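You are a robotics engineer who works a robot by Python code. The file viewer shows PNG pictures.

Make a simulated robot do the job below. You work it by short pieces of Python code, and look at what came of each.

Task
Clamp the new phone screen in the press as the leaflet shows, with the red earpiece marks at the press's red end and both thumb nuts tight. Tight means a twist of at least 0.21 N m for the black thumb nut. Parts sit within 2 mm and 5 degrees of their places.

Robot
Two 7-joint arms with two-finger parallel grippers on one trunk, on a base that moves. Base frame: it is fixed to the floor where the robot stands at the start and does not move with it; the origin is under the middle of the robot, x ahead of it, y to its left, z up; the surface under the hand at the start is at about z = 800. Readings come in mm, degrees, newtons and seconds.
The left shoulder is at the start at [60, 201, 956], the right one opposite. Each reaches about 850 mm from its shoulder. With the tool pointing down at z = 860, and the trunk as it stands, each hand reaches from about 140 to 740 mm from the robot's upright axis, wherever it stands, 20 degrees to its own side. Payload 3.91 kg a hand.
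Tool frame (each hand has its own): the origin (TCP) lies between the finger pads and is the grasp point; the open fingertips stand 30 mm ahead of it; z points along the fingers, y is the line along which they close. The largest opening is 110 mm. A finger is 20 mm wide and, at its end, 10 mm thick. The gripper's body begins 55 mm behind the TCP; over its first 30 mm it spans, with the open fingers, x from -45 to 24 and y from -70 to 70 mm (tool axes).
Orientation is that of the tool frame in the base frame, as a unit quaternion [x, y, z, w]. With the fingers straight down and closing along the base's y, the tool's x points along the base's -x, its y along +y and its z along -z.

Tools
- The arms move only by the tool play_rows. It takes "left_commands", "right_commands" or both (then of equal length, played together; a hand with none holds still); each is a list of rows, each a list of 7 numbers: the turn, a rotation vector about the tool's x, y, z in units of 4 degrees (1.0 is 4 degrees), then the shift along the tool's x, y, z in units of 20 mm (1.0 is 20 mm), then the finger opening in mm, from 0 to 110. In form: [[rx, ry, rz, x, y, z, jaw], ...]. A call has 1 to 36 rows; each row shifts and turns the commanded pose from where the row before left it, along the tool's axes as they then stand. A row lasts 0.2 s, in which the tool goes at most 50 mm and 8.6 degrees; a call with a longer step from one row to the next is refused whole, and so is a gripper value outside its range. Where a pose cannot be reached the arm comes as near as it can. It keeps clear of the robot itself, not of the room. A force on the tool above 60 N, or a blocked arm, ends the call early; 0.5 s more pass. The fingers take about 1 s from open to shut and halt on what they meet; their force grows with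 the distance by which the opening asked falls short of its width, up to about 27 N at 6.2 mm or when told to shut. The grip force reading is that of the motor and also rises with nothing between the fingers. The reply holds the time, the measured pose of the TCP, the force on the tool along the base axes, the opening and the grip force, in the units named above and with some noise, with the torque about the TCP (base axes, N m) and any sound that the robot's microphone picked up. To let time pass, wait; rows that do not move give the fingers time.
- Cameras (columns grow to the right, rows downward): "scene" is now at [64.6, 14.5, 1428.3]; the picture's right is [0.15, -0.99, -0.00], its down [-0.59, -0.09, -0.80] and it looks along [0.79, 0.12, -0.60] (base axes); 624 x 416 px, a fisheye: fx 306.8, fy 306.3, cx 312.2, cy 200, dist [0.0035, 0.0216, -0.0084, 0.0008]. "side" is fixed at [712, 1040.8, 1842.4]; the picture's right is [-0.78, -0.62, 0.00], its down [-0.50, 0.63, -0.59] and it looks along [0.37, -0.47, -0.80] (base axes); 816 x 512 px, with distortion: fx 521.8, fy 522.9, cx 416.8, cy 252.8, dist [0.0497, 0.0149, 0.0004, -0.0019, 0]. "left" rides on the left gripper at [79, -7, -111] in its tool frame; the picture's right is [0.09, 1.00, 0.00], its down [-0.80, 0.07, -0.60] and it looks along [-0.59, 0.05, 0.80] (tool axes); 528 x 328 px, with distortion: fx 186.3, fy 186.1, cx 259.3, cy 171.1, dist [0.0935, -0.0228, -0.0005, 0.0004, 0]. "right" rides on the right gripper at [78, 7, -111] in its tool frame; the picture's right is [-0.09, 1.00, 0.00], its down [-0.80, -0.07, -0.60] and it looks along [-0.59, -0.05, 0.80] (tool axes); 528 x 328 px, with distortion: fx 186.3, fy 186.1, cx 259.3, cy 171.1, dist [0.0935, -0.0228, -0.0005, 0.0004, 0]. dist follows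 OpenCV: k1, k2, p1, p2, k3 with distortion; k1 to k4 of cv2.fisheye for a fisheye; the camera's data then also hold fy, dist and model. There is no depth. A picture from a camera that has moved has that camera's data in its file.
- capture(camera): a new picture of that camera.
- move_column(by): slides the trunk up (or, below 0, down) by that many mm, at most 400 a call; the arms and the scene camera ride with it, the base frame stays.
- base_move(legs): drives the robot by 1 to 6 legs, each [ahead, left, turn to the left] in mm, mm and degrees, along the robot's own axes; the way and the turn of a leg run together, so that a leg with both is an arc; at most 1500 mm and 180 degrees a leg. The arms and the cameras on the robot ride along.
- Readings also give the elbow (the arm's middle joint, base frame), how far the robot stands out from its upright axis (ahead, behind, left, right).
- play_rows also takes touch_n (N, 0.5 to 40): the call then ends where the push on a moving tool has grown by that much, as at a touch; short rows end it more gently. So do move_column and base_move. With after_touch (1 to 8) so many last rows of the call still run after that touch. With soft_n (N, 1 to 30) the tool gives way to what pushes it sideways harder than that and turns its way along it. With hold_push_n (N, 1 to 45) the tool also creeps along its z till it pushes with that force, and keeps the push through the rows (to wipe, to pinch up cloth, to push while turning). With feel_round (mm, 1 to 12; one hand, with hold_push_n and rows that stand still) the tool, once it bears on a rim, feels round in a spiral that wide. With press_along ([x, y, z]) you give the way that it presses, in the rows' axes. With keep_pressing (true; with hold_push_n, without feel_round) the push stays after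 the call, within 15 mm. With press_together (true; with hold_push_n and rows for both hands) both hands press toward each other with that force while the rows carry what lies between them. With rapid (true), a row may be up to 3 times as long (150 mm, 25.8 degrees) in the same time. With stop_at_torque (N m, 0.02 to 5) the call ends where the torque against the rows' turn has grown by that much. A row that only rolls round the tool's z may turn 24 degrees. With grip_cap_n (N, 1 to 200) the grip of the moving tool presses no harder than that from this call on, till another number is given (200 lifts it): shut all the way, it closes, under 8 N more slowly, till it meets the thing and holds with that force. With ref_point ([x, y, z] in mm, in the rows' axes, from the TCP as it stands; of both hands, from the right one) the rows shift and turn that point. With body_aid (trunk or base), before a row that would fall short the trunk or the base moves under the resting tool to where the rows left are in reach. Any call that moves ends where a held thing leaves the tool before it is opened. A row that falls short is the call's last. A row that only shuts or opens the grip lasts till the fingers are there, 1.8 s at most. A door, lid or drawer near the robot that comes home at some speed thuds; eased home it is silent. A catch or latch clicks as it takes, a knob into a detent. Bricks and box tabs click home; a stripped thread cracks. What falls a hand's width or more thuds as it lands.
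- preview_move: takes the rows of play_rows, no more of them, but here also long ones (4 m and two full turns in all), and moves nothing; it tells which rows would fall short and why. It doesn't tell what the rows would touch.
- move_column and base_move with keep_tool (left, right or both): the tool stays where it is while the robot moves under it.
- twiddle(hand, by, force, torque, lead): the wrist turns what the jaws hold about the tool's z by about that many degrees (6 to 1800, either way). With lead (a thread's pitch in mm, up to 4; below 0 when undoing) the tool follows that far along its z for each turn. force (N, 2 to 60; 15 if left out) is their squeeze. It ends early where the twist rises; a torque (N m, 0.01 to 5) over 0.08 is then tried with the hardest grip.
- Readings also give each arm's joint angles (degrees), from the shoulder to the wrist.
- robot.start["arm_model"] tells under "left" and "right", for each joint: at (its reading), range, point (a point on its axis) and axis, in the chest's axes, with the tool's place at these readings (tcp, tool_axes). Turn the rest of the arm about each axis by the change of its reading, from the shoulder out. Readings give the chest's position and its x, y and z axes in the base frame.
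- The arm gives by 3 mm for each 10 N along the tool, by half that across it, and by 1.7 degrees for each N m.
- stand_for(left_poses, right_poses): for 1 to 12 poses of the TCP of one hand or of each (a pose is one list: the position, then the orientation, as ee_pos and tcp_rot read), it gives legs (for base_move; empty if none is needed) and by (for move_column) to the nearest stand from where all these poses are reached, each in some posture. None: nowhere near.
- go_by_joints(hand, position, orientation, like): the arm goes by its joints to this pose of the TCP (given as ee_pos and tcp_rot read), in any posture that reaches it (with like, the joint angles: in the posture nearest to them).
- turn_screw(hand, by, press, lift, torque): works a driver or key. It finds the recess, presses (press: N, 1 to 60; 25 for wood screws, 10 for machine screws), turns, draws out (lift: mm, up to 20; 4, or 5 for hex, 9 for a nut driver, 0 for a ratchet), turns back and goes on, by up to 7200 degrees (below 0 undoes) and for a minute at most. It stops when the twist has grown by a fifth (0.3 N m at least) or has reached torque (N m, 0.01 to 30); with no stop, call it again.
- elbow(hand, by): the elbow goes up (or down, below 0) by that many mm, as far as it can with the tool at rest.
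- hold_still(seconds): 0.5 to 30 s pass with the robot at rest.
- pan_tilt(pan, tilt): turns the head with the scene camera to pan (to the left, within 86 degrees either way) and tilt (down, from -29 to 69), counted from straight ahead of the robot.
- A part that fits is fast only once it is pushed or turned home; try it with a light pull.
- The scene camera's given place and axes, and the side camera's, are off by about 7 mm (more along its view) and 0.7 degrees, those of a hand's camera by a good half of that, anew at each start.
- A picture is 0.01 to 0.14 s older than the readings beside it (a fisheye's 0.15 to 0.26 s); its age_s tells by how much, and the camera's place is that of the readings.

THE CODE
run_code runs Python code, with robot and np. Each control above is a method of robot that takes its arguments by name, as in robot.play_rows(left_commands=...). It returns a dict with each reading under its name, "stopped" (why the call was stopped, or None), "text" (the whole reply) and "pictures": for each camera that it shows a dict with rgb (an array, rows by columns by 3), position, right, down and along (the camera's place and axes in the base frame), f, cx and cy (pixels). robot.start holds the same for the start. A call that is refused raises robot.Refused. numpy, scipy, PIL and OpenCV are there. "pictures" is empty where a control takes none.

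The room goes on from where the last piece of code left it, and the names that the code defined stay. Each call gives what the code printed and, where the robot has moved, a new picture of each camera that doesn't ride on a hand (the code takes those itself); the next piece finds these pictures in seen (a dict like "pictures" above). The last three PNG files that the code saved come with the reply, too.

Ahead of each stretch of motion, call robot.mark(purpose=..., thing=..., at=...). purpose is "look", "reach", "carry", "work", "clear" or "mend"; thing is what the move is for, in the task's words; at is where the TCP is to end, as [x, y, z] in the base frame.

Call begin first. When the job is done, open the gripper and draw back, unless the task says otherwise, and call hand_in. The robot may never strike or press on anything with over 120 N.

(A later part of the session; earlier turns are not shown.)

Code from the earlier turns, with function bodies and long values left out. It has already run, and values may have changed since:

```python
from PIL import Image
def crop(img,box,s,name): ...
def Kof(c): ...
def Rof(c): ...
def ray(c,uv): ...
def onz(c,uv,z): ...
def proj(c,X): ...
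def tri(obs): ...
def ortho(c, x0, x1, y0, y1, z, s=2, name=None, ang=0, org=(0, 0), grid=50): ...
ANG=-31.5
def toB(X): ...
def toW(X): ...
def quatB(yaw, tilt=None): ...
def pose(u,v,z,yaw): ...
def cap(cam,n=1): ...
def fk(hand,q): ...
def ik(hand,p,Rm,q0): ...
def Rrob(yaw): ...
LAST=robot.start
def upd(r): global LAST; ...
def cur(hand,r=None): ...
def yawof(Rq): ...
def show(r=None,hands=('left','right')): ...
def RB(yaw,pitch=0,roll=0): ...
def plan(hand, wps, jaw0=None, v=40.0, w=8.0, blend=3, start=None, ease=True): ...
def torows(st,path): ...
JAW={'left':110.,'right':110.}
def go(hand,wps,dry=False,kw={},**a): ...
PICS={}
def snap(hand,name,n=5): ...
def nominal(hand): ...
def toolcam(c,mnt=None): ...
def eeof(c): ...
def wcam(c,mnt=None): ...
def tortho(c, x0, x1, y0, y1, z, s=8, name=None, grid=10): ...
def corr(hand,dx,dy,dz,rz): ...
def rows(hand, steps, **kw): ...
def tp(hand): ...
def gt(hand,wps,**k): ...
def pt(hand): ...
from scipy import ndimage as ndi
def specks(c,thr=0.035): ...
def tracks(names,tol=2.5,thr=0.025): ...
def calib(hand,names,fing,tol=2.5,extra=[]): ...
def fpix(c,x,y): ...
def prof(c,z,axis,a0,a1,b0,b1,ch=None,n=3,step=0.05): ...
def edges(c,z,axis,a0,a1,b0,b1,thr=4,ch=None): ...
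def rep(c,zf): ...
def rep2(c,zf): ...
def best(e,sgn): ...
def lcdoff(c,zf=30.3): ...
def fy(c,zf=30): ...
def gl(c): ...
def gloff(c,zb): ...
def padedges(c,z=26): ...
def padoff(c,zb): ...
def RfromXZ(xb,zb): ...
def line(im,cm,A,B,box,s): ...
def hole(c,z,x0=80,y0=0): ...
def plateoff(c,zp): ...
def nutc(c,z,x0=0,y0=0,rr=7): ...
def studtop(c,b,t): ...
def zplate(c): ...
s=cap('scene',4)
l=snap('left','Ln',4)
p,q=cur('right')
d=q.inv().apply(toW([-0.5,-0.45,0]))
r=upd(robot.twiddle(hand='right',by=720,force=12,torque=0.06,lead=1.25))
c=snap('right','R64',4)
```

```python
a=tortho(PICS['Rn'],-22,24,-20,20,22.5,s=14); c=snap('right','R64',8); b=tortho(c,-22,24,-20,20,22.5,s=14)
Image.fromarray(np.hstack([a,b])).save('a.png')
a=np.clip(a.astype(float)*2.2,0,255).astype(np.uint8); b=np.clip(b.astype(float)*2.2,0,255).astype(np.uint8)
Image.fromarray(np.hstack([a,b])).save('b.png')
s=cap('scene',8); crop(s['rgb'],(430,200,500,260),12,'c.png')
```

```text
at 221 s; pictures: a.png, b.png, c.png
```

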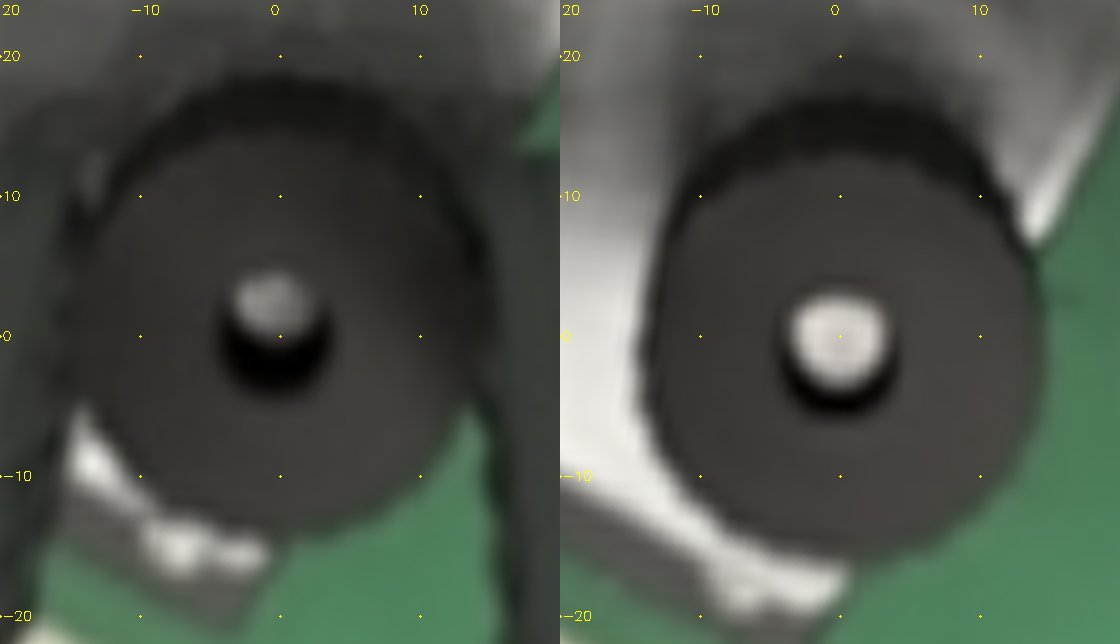

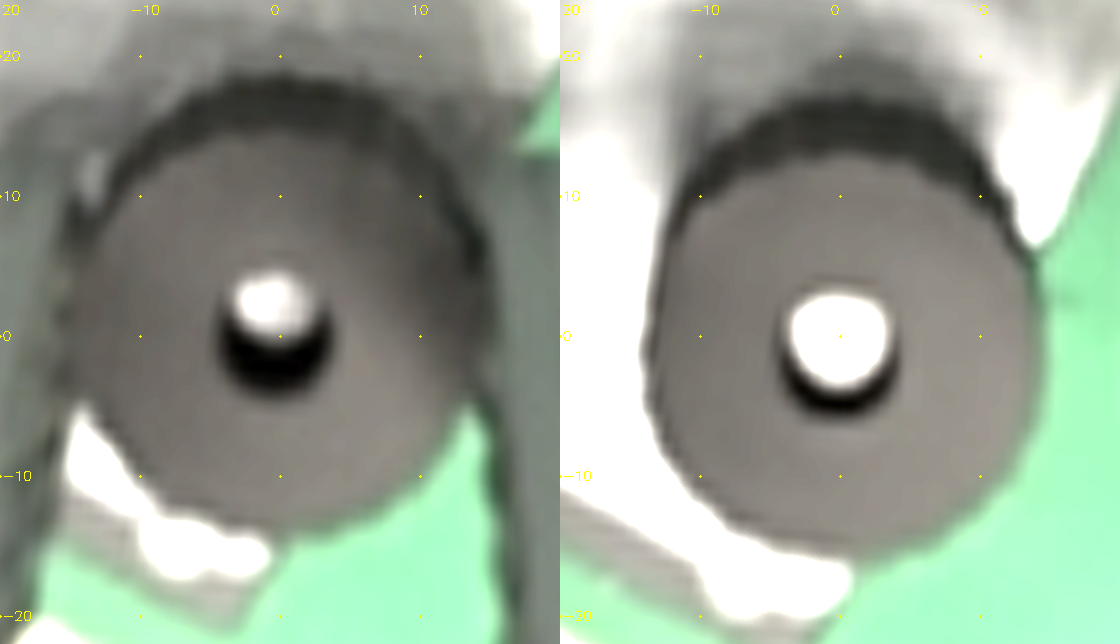

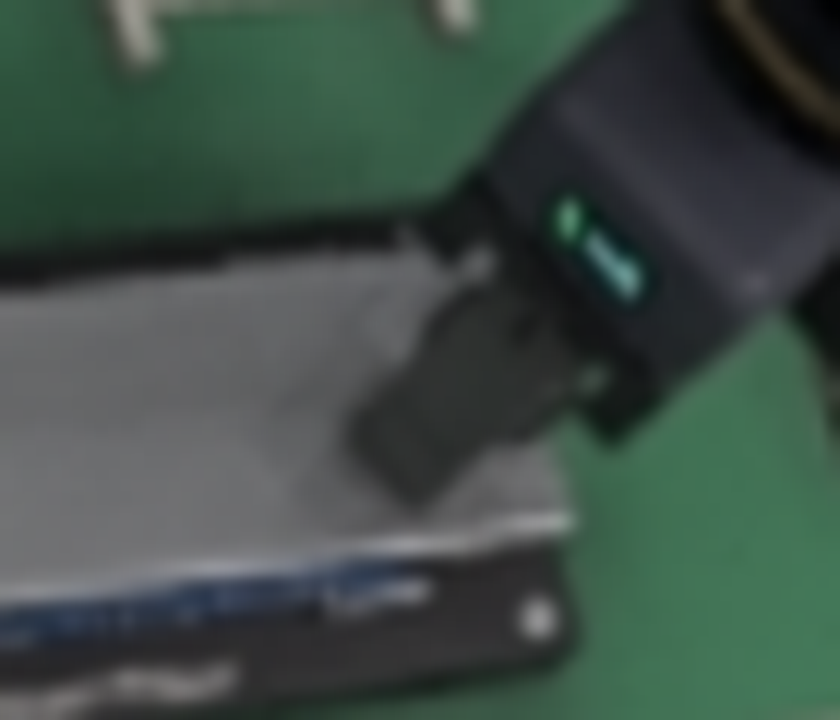

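```python
def nutfit(c,z,x0=0,y0=0,r=14.5):
    # centre of the nut's top face from its far rim and sides, tool frame
    im=tortho(c,x0-20,x0+20,y0-20,y0+20,z,s=10,grid=0).astype(float); g=ndi.gaussian_filter(im.mean(2),2)
    gy,gx=np.gradient(g); best=None
    th=np.radians(np.arange(100,261,4))
    for dx in np.arange(-4,4.01,.1):
        for dy in np.arange(-4,4.01,.1):
            rr=(20-dx-r*np.cos(th))*10; cc=(20+dy+r*np.sin(th))*10
            v=(ndi.map_coordinates(gy,[rr,cc],order=1)*(-np.cos(th))+ndi.map_coordinates(gx,[rr,cc],order=1)*np.sin(th))
            s=np.sqrt(np.abs(v)).sum()
            if best is None or s>best[0]: best=(s,x0+dx,y0+dy)
    return np.round(best[1:],2)
print(nutfit(PICS['R64'],23.3),nutfit(PICS['Rn'],22.5))
JAW['right']=45
robot.mark(purpose='work',thing='black thumb nut (right stud)',at=list(toW([426.3,831.3,866])))
rows('right',[(-1.9,0,0,-8,40)]+[(0,0,0,-23,40)]*12)
c=snap('right','R65',4); print(nutfit(c,23.3)); pt('right')
print([l for l in LAST['text'].split('\n') if 'allow' in l])
tortho(c,-30,30,-35,35,23.3,s=10,name='b.png')
Image.fromarray(c['rgb']).resize((1056,656),Image.LANCZOS).save('a.png')
```

```text
[-2.6 -0.1] [-0.4 -0.2]
t 224.0 stopped None
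right B [426.8 830.  868.8] yaw 133.68 lean(u,v) 0.15 -0.60 F [ 1.  -0.1  0. ] T [0.0, 0.01, -0.03] w 40.5 g 0.0 q [  39.   -7.    9.  130.  -22.   48. -150.]
[-2.2 -2.5]
  true [426.93, 829.48, 868.36] yaw 133.72 lean 0.09 -0.62
["right joints allow a turn about the tool's z of: [360.0, -20.0]"]
at 224 s; pictures: scene, side, b.png, a.png
```

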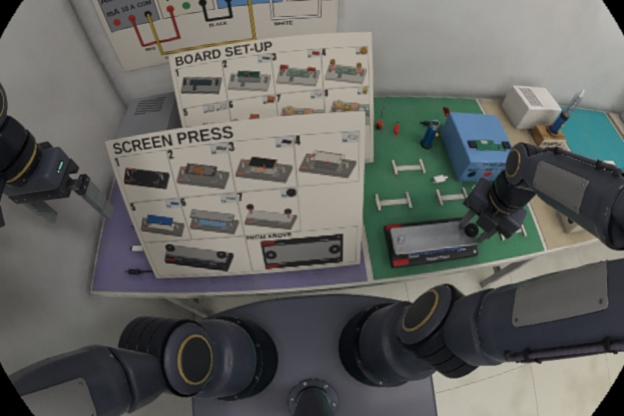

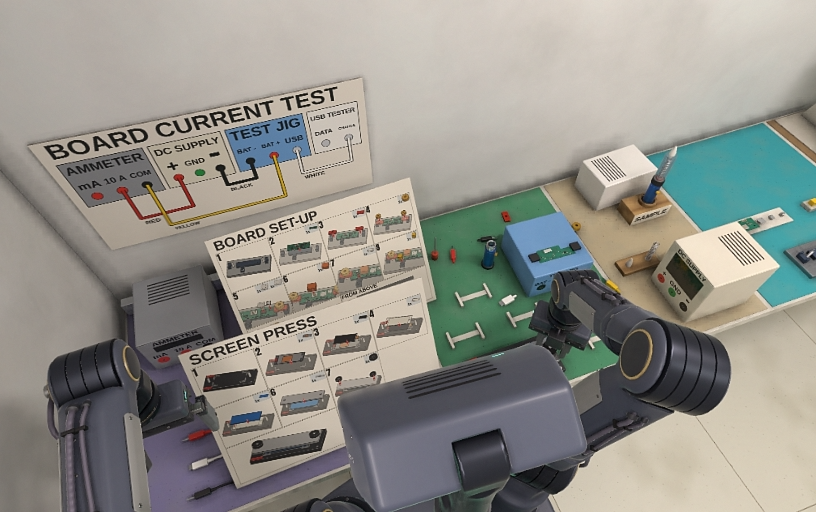

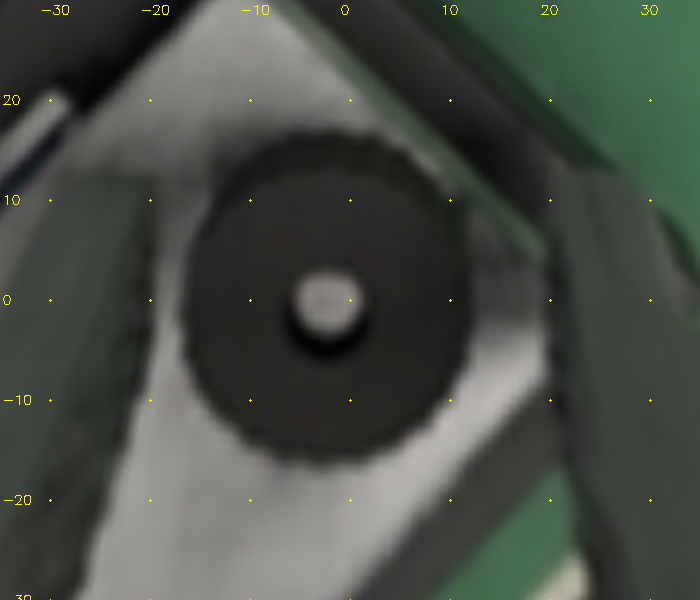

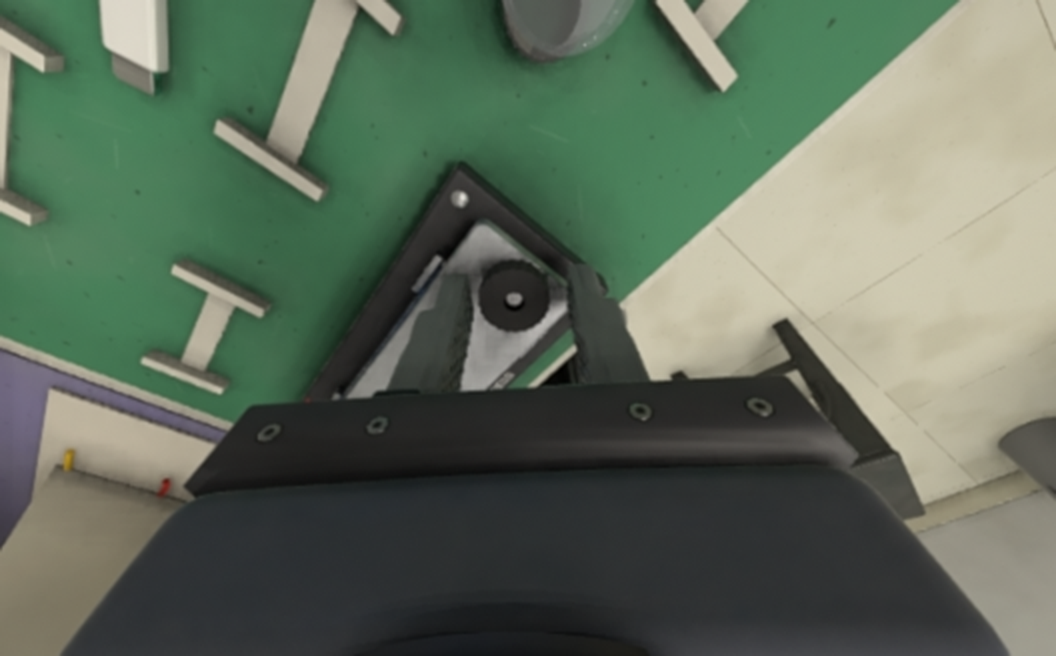

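```python
rows('right',[(-1.7,-1.9,0,0,36),(0,0,0,0,0)],grip_cap_n=11)
r=rows('right',[(0,0,0,24,0)]*14,hold_push_n=2,stop_at_torque=0.1)
print(r['text'][-700:]); pt('right')
c=snap('right','R66',4); print(nutfit(c,23.3))
tortho(c,-30,30,-35,35,23.3,s=10,name='b.png')
Image.fromarray(c['rgb']).resize((1056,656),Image.LANCZOS).save('a.png')
```

```text
t 225.4 stopped None
right B [426.  832.3 868.9] yaw 133.68 lean(u,v) 0.05 -0.47 F [-1.2 -1.   0.2] T [-0.02, -0.01, 0.04] w 29.2 g 10.8 q [  39.   -7.   10.  130.  -22.   49. -149.]
t 229.6 stopped None
right B [429.4 830.8 867.5] yaw 157.61 lean(u,v) 0.53 -0.88 F [ 4.1 -4.3  5.3] T [-0.17, 0.04, 0.01] w 28.8 g 9.7 q [ 89. -13.  54. 130.  -9.  45. 173.]
5.3, -1.9]
left_elbow: [878.2, 1231.2, 1247.7]
right_ee_pos: [800.2, 484.0, 867.5]
right_tcp_rot: [0.891, -0.453, 0.004, 0.008]
right_contact_force: [1.2, -5.8, 5.3]
right_torque: [-0.17, 0.04, 0.01]
right_gripper_width: 28.8
right_grasp_force: 9.7
right_joint angles: [89.3, -12.8, 53.5, 130.3, -9.0, 45.0, 173.1]
right_elbow: [693.1, 683.4, 1290.1]
right joints allow a turn about the tool's z of: [50.0, -360.0]
trunk travel left (down, up): [-399.0, 191.0]
robot x, y, heading: [763.4, 923.2, -31.2]
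stands out: [350.0, 287.0, 400.0, 420.0]
chest position: [768.6, 923.4, 954.5]
chest axes: [[0.8566, -0.516, -0.0007], [0.516, 0.8566, 0.0001], [0.0005, -0.0004, 1.0]]
head pan, tilt: [-4.9, 60.1]
  true [429.65, 830.72, 869.23] yaw 157.60 lean 0.46 -0.82
[-4.  -0.4]
at 230 s; pictures: scene, side, b.png, a.png
```

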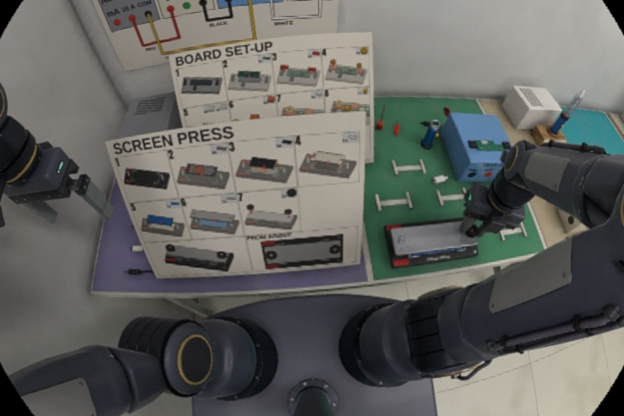

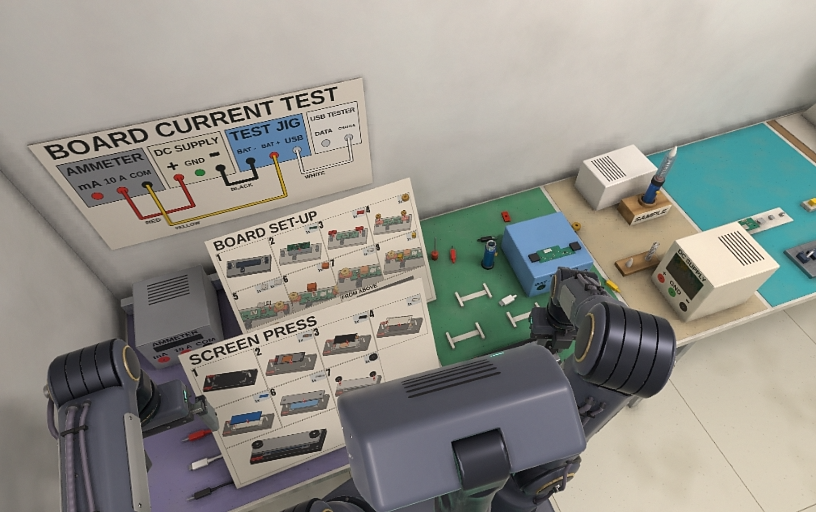

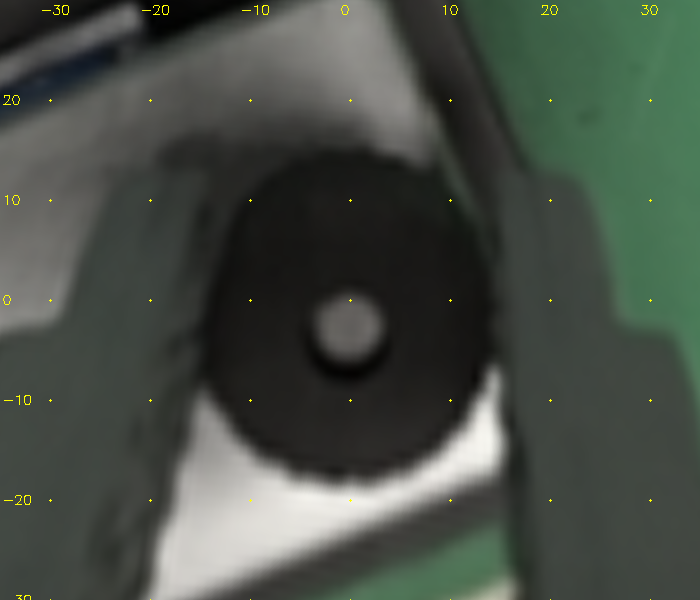

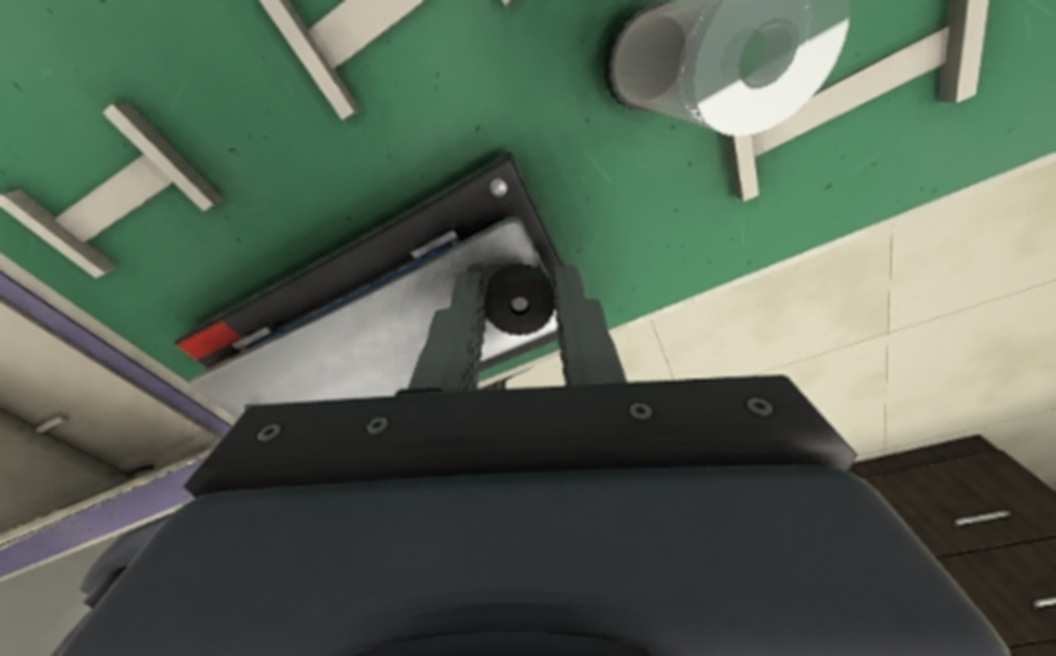

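```python
def nutfit(c,z,x0=0,y0=0,r=14.5,rng=6):
    im=tortho(c,x0-24,x0+24,y0-24,y0+24,z,s=10,grid=0).astype(float); g=ndi.gaussian_filter(im.mean(2),2)
    gy,gx=np.gradient(g); th=np.radians(np.arange(100,261,4))
    D=np.arange(-rng,rng+.01,.1); DX,DY=np.meshgrid(D,D,indexing='ij')
    rr=(24-DX[...,None]-r*np.cos(th))*10; cc=(24+DY[...,None]+r*np.sin(th))*10
    v=ndi.map_coordinates(gy,[rr,cc],order=1)*(-np.cos(th))+ndi.map_coordinates(gx,[rr,cc],order=1)*np.sin(th)
    s=np.sqrt(np.clip(v,0,None)).sum(-1); i=np.unravel_index(s.argmax(),s.shape)
    return np.round([x0+DX[i],y0+DY[i]],2)
def allow(hand): print([l for l in LAST['text'].split('\n') if 'allow' in l and hand in l])
def backturn(hand,deg,pre=(0,0,0),jaw=40):
    n=int(np.ceil(deg/24))
    return rows(hand,[(0,0,0,0,jaw),(pre[0],pre[1],pre[2],-6,jaw)]+[(0,0,0,-(deg-6)/n,jaw)]*n)
def fwd(hand,deg,d,tq=0.1,capn=11,push=2,step=24):
    rows(hand,[(d[0],d[1],d[2] if len(d)>2 else 0,0,35),(0,0,0,0,0)],grip_cap_n=capn)
    n=int(np.ceil(deg/step))
    return rows(hand,[(0,0,0,deg/n,0)]*n,hold_push_n=push,stop_at_torque=tq)
backturn('right',285,pre=(-2,0,0))
c=snap('right','R67',4); d=nutfit(c,24); print(d); pt('right'); allow('right')
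tortho(c,-30,30,-35,35,24,s=10,name='b.png')
Image.fromarray(c['rgb']).resize((1056,656),Image.LANCZOS).save('a.png')
```

```text
t 234.0 stopped None
right B [425.8 832.8 864.5] yaw 82.94 lean(u,v) -0.06 -0.51 F [ 0.2 -0.3 -0.2] T [-0.01, 0.0, 0.01] w 39.4 g 0.0 q [  46.   -7.   16.  131.  -22.   48. -100.]
[-3.7 -3.6]
  true [425.85, 831.99, 867.32] yaw 82.97 lean -0.08 -0.49
["right joints allow a turn about the tool's z of: [340.0, -70.0]"]
at 234 s; pictures: scene, side, b.png, a.png
```

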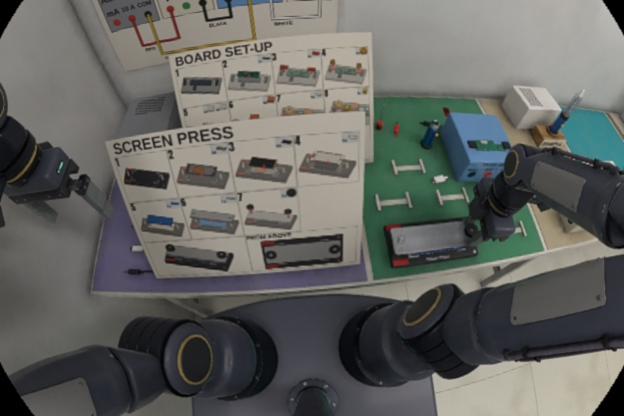

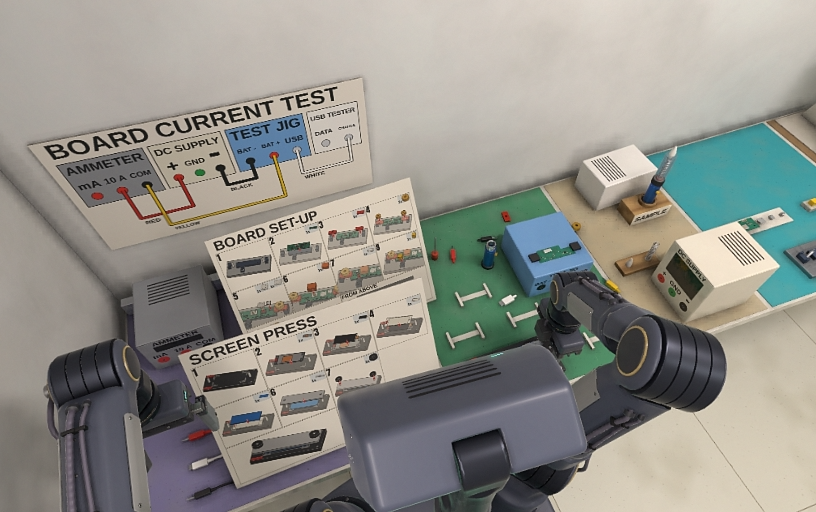

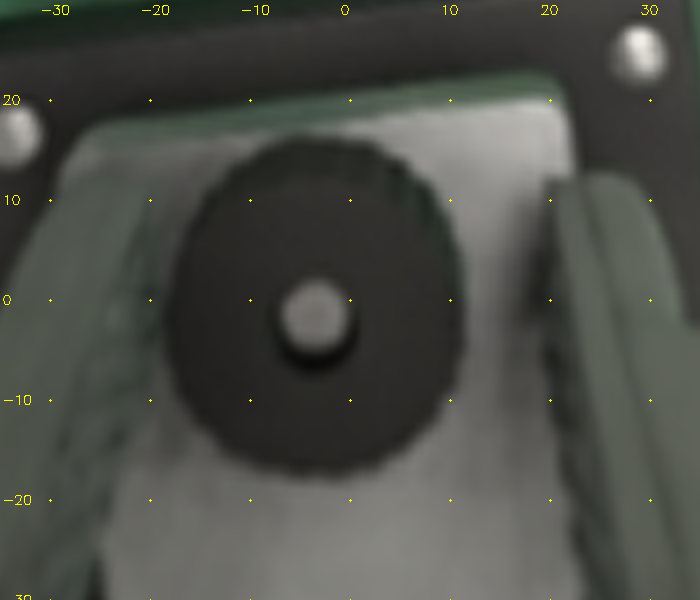

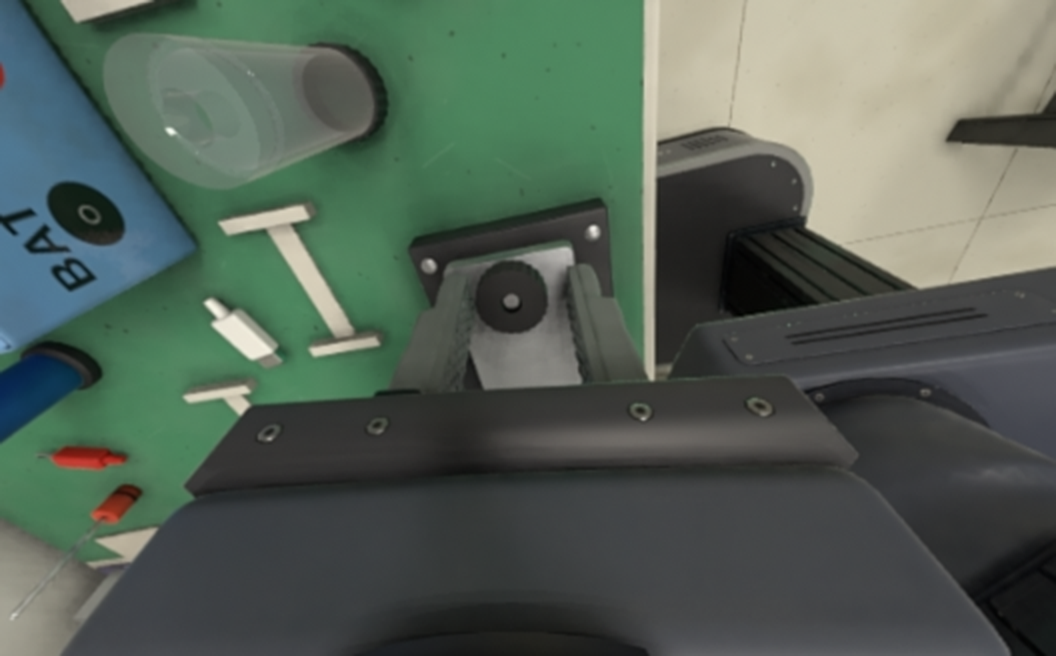

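```python
d=nutfit(PICS['R67'],20); print(d)
r=fwd('right',264,(d[0],d[1]+0.3,-2.0),push=1.5); pt('right'); allow('right')
c=snap('right','R68',4); print(nutfit(c,22))
tortho(c,-30,30,-35,35,22,s=10,name='b.png')
Image.fromarray(c['rgb']).resize((1056,656),Image.LANCZOS).save('a.png')
```

```text
[-0.7 -3.3]
t 235.0 stopped None
right B [427.2 832.8 869. ] yaw 82.68 lean(u,v) 0.04 -0.57 F [ 1.6 -0.9  0.6] T [-0.02, -0.04, -0.01] w 29.4 g 9.7 q [ 46.  -7.  16. 130. -21.  48. -99.]
t 238.1 stopped None
right B [427.7 831.6 866.4] yaw 178.87 lean(u,v) -0.29 -0.67 F [-0.7 -2.3  0.7] T [-0.04, 0.01, 0.05] w 29.3 g 9.5 q [ 66.  -8.  35. 130. -18.  47. 161.]
  true [427.35, 830.61, 867.56] yaw 178.84 lean -0.19 -0.71
["right joints allow a turn about the tool's z of: [10.0, -340.0]"]
[-1.  -0.3]
at 238 s; pictures: scene, side, b.png, a.png
```

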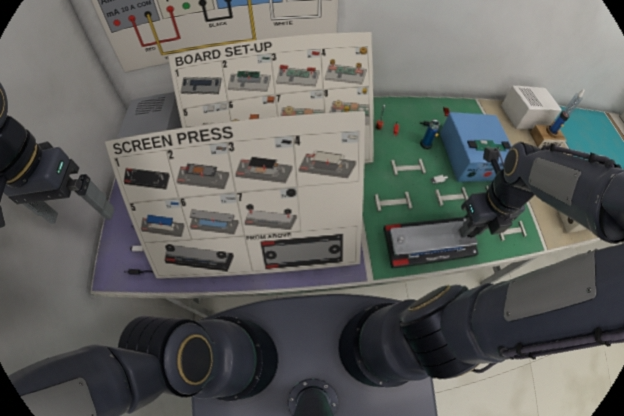

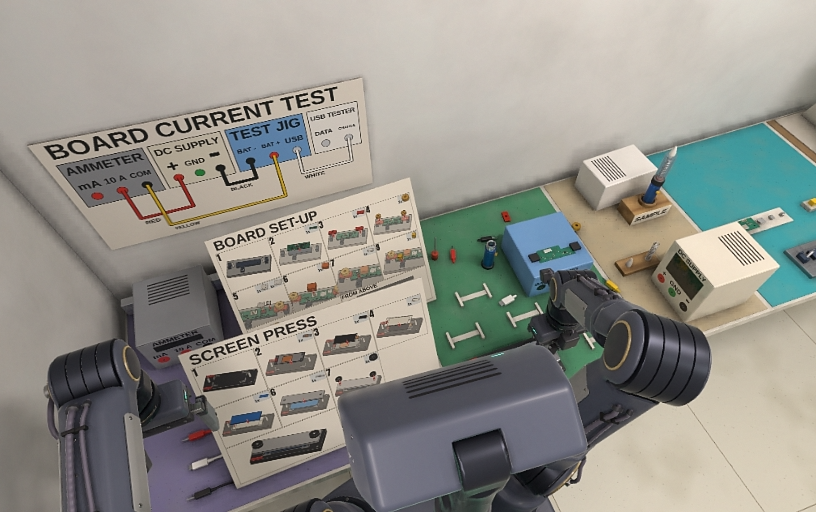

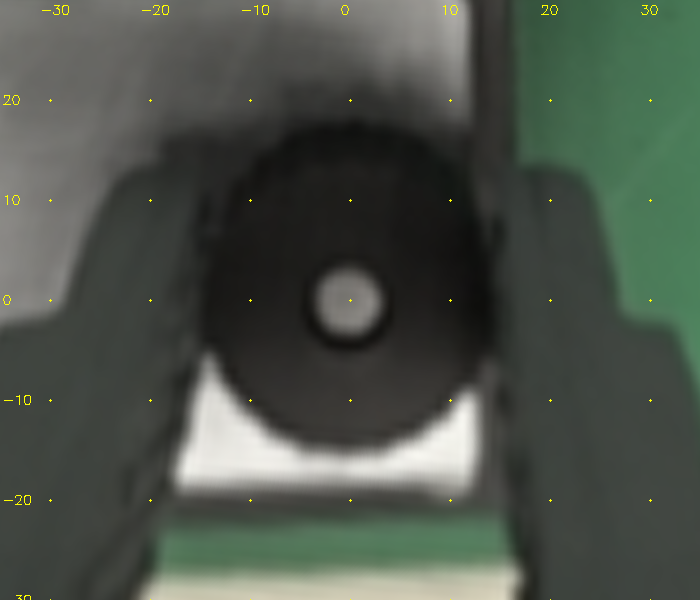

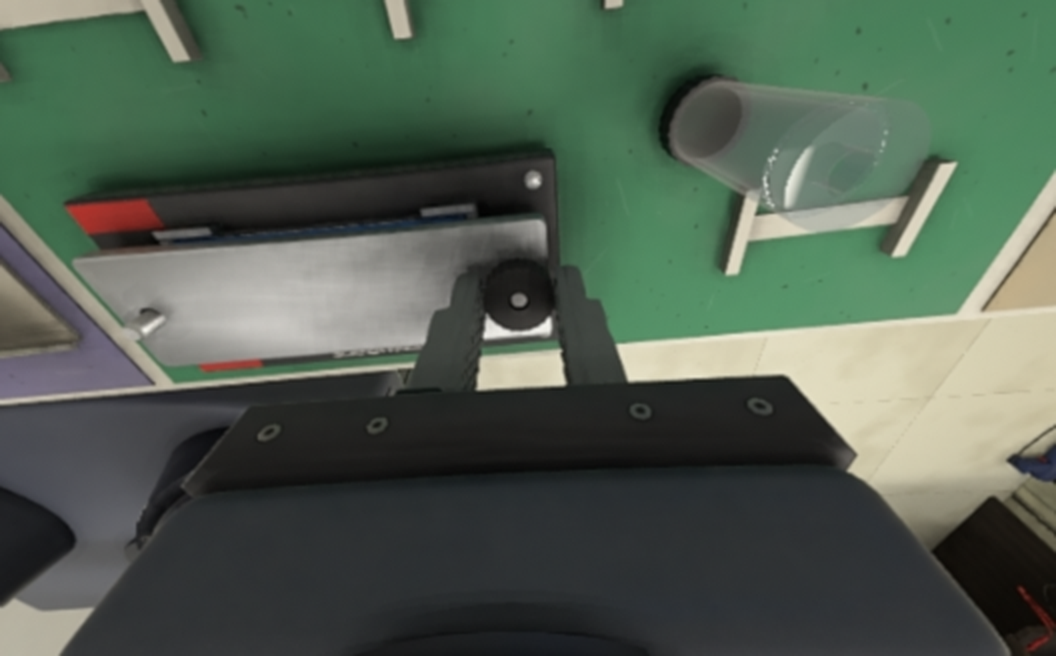

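```python
def nutfit3(c,zs=np.arange(16,30.1,1.),x0=0,y0=0,r=14.5,rng=6):
    out=[]
    for z in zs:
        im=tortho(c,x0-24,x0+24,y0-24,y0+24,z,s=10,grid=0).astype(float); g=ndi.gaussian_filter(im.mean(2),2)
        gy,gx=np.gradient(g); th=np.radians(np.arange(88,273,4))
        D=np.arange(-rng,rng+.01,.2); DX,DY=np.meshgrid(D,D,indexing='ij')
        rr=(24-DX[...,None]-r*np.cos(th))*10; cc=(24+DY[...,None]+r*np.sin(th))*10
        v=ndi.map_coordinates(gy,[rr,cc],order=1)*(-np.cos(th))+ndi.map_coordinates(gx,[rr,cc],order=1)*np.sin(th)
        s=np.sqrt(np.clip(v,0,None)).sum(-1); i=np.unravel_index(s.argmax(),s.shape)
        out.append((s.max(),x0+DX[i],y0+DY[i],z))
    return np.round(max(out)[1:],2)
for k in ['R64','R65','R67']: print(k,nutfit3(PICS[k]))
backturn('right',264,pre=(0,0,0))
c=snap('right','R69',4); d=nutfit3(c); print(d); pt('right'); allow('right')
tortho(c,-30,30,-35,35,22,s=10,name='b.png')
```

```text
R64 [-0.2  0.2 20. ]
R65 [ 0.2 -2.2 20. ]
R67 [ 0.8 -3.2 18. ]
t 241.6 stopped None
right B [428.4 831.6 866.3] yaw 83.04 lean(u,v) 0.17 -0.38 F [0.9 0.4 0.5] T [-0.01, -0.03, -0.04] w 40.0 g 0.1 q [ 40.  -7.  10. 130. -22.  48. -98.]
[ 1.  -0.2 21. ]
  true [429.27, 832.74, 866.64] yaw 83.00 lean 0.09 -0.44
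["right joints allow a turn about the tool's z of: [340.0, -70.0]"]
at 242 s; pictures: scene, side, b.png
```

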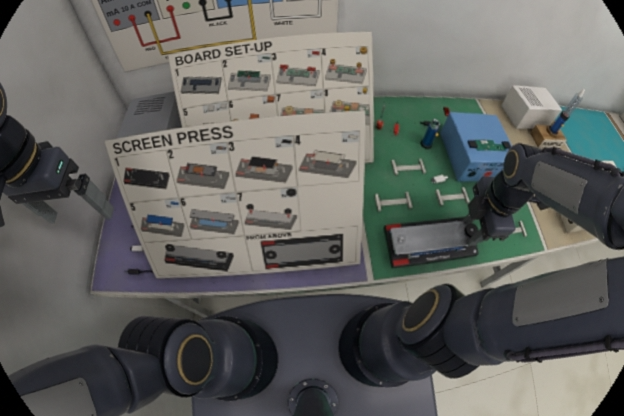

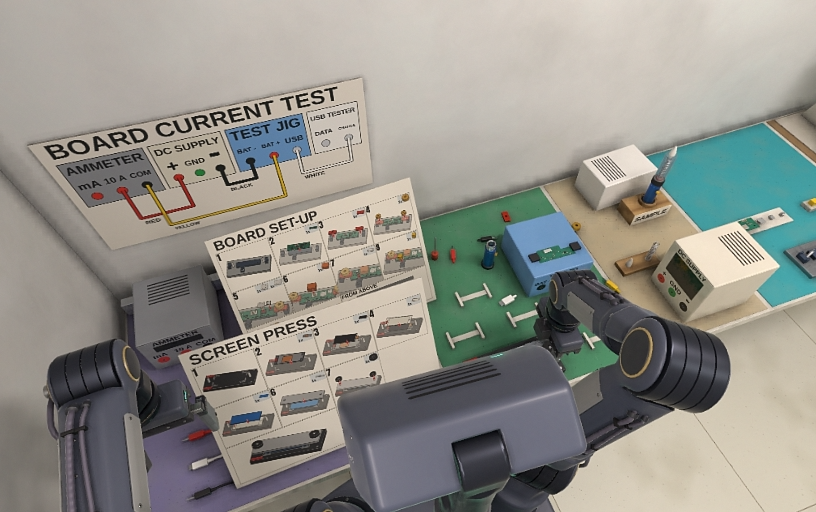

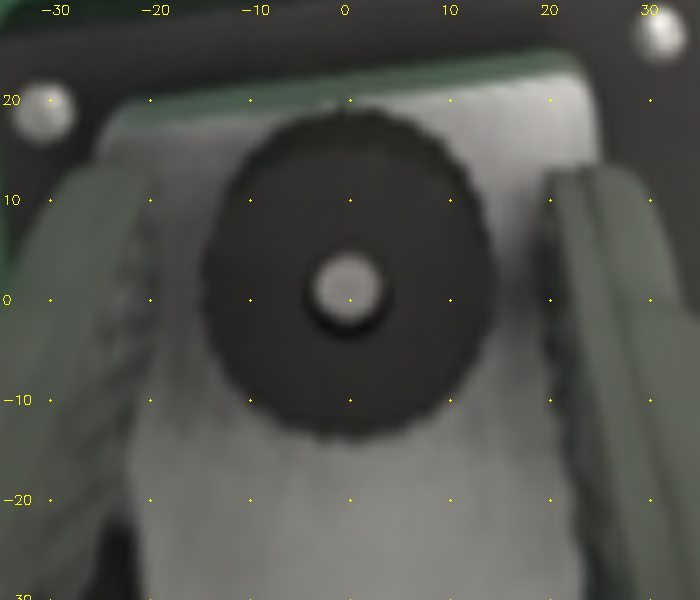

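```python
r=fwd('right',264,(0.5,0,0),push=1.5,tq=0.09); pt('right'); allow('right')
c=snap('right','R70',4)
tortho(c,-30,30,-35,35,22,s=10,name='b.png')
Image.fromarray(c['rgb']).resize((1056,656),Image.LANCZOS).save('a.png')
```

```text
t 243.1 stopped None
right B [427.7 832.8 864.3] yaw 82.53 lean(u,v) -0.06 -0.51 F [1.8 0.7 1.1] T [0.02, 0.01, 0.02] w 28.7 g 10.1 q [ 40.  -7.  10. 130. -22.  48. -98.]
t 246.8 stopped stopped in row 11 (right hand): the torque grew by the amount asked; the commanded pose is now the measured one
right B [428.5 831.1 864.4] yaw -163.56 lean(u,v) -0.08 -0.66 F [-1.8 -0.9  1.1] T [-0.11, 0.09, 0.04] w 28.7 g 10.1 q [ 56.  -7.  25. 130. -20.  47. 146.]
  true [427.14, 829.88, 864.97] yaw -163.37 lean -0.13 -0.70
["right joints allow a turn about the tool's z of: [30.0, -320.0]"]
at 247 s; pictures: scene, side, b.png, a.png
```

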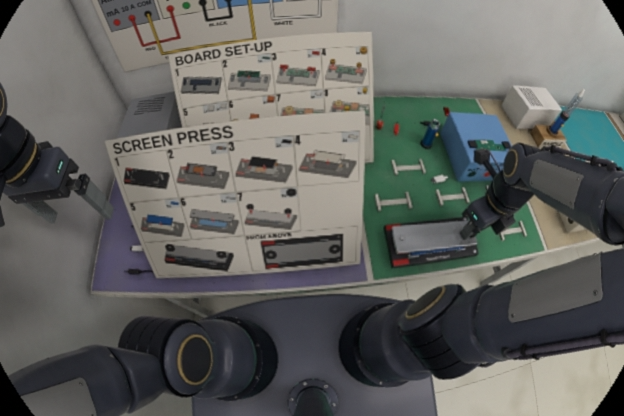

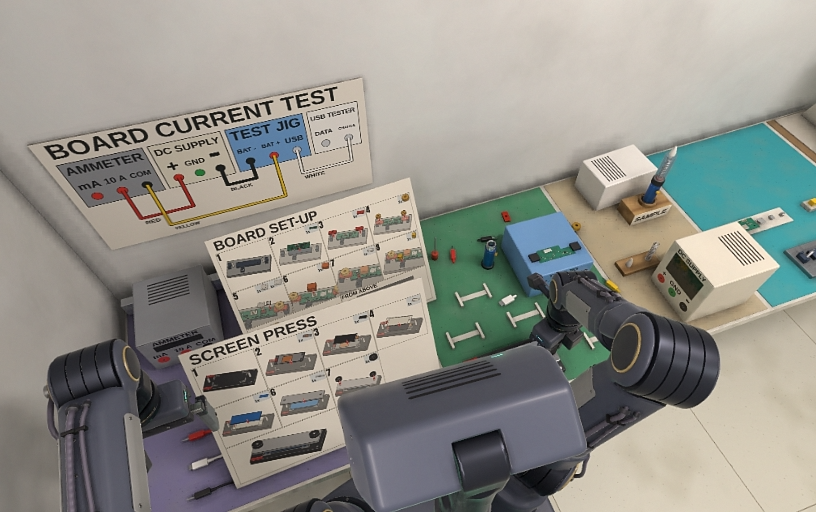

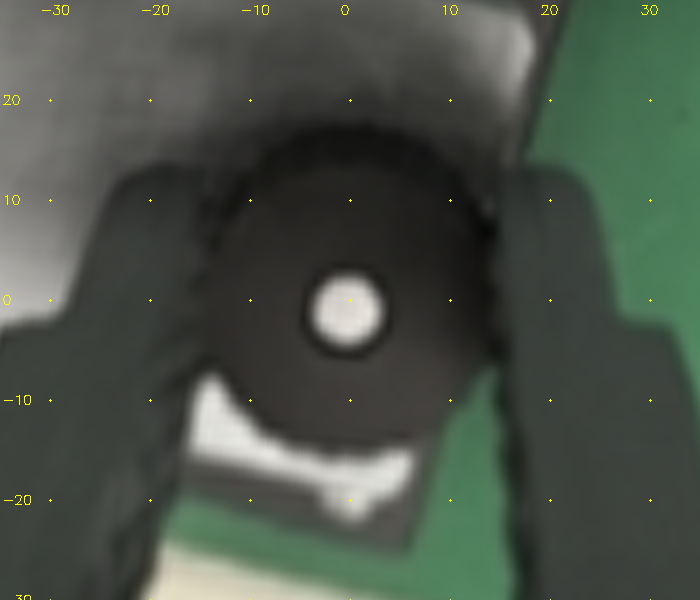

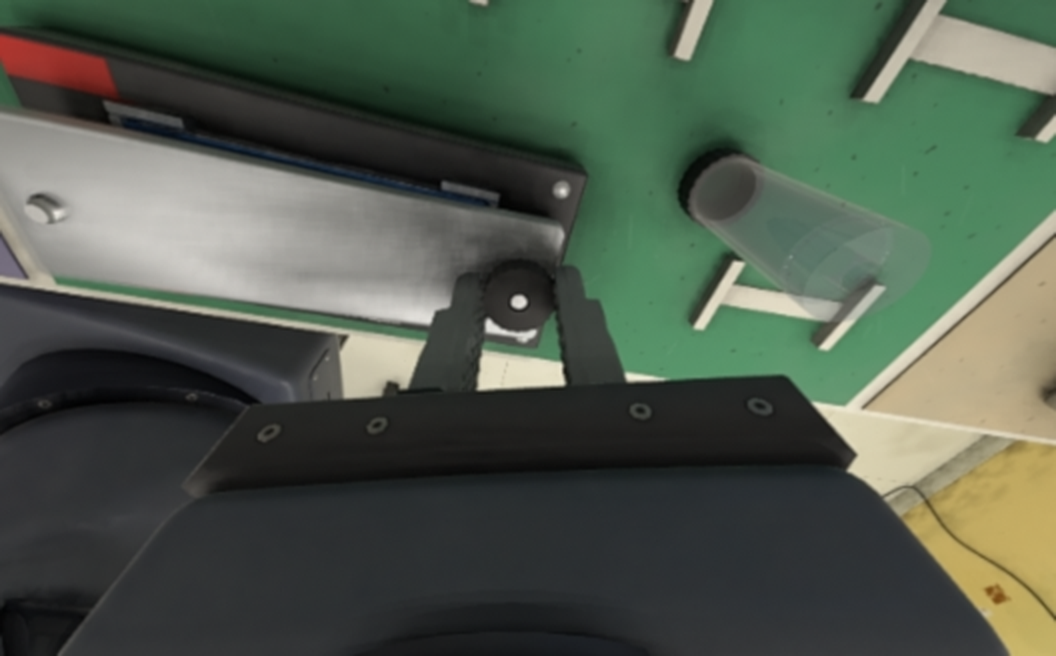

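```python
ims=[]
for k in ['R64','R68','R70']:
    c=wcam(PICS[k]); ims.append(ortho(c,395,465,960,1025,845,s=6,grid=10,ang=ANG))
Image.fromarray(np.hstack(ims)).save('a.png')
s=cap('scene',8); crop(s['rgb'],(375,205,495,280),9,'b.png')
crop(PICS['R70']['rgb'],(0,70,60,135),12,'c.png')
```

```text
at 250 s; pictures: a.png, b.png, c.png
```

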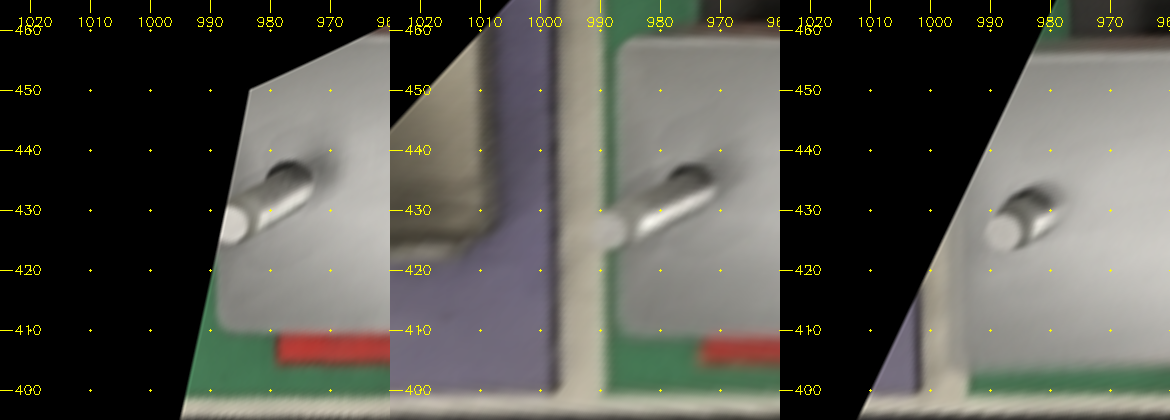

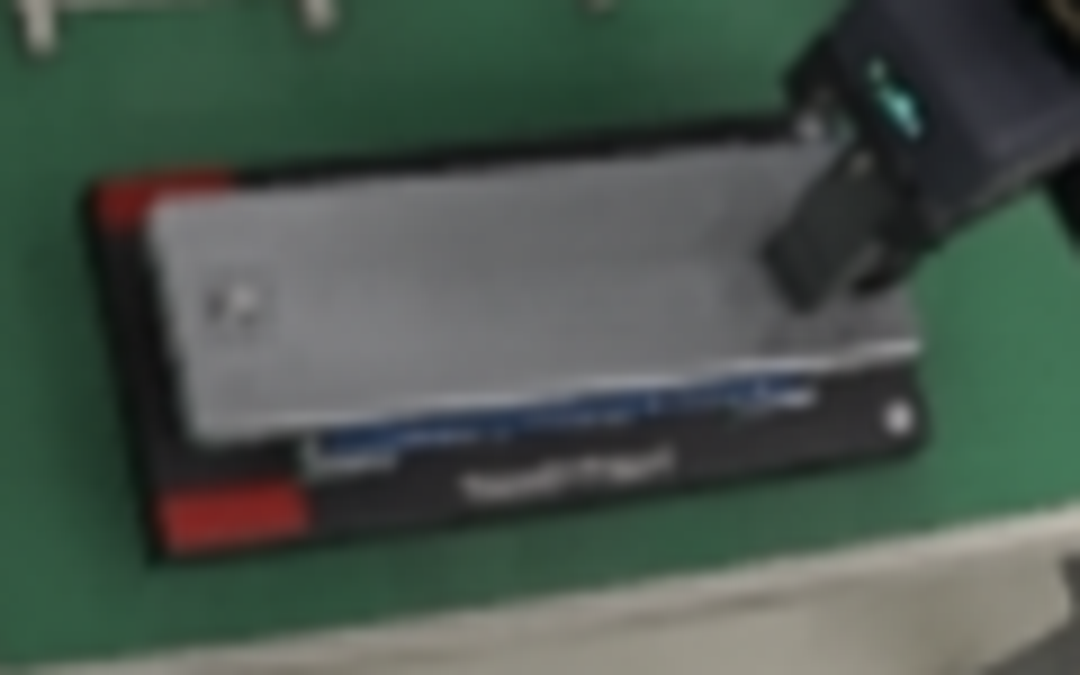

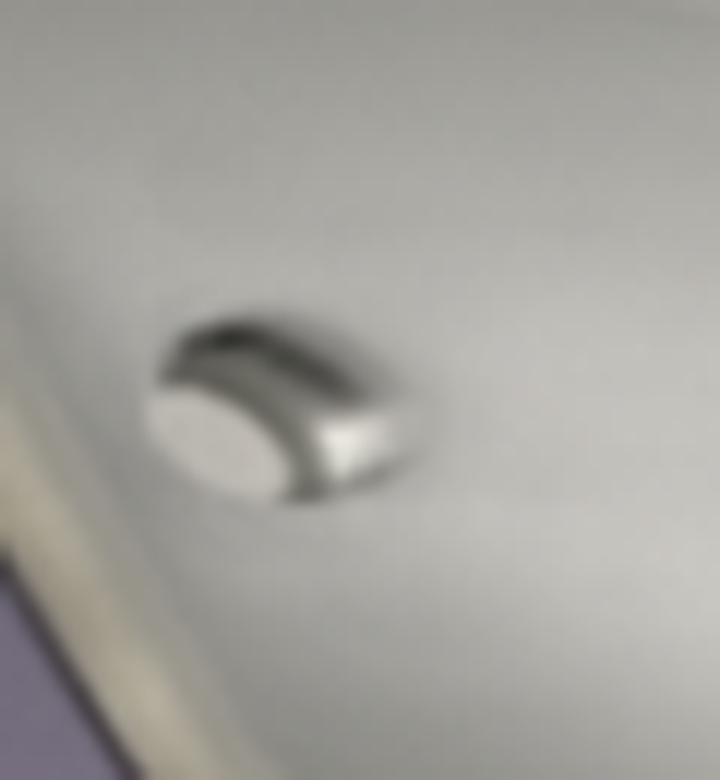

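```python
robot.mark(purpose='work',thing='black thumb nut (right stud), eased back until the plate lies flat',at=list(toW([428,831,865.5])))
r=rows('right',[(0,0,-0.6,-6,0)]+[(0,0,0,-21,0)]*7); pt('right')
c=snap('right','R71',4)
ims=[]
for k in ['R68','R71']:
    c=wcam(PICS[k]); ims.append(ortho(c,395,465,950,1015,843,s=8,grid=10,ang=ANG))
Image.fromarray(np.hstack(ims)).save('b.png')
Image.fromarray(PICS['R71']['rgb']).resize((1056,656),Image.LANCZOS).save('a.png')
s=cap('scene',8); crop(s['rgb'],(375,205,495,280),9,'c.png')
```

```text
t 252.2 stopped None
right B [429.  831.2 864.8] yaw -10.19 lean(u,v) 0.17 -0.90 F [ 3.3 -3.3  0.4] T [-0.12, -0.12, -0.07] w 28.7 g 9.7 q [ 39.  -7.   9. 131. -23.  48.  -4.]
  true [428.45, 830.13, 865.6] yaw -10.24 lean 0.25 -0.95
at 252 s; pictures: scene, side, b.png, a.png, c.png
```

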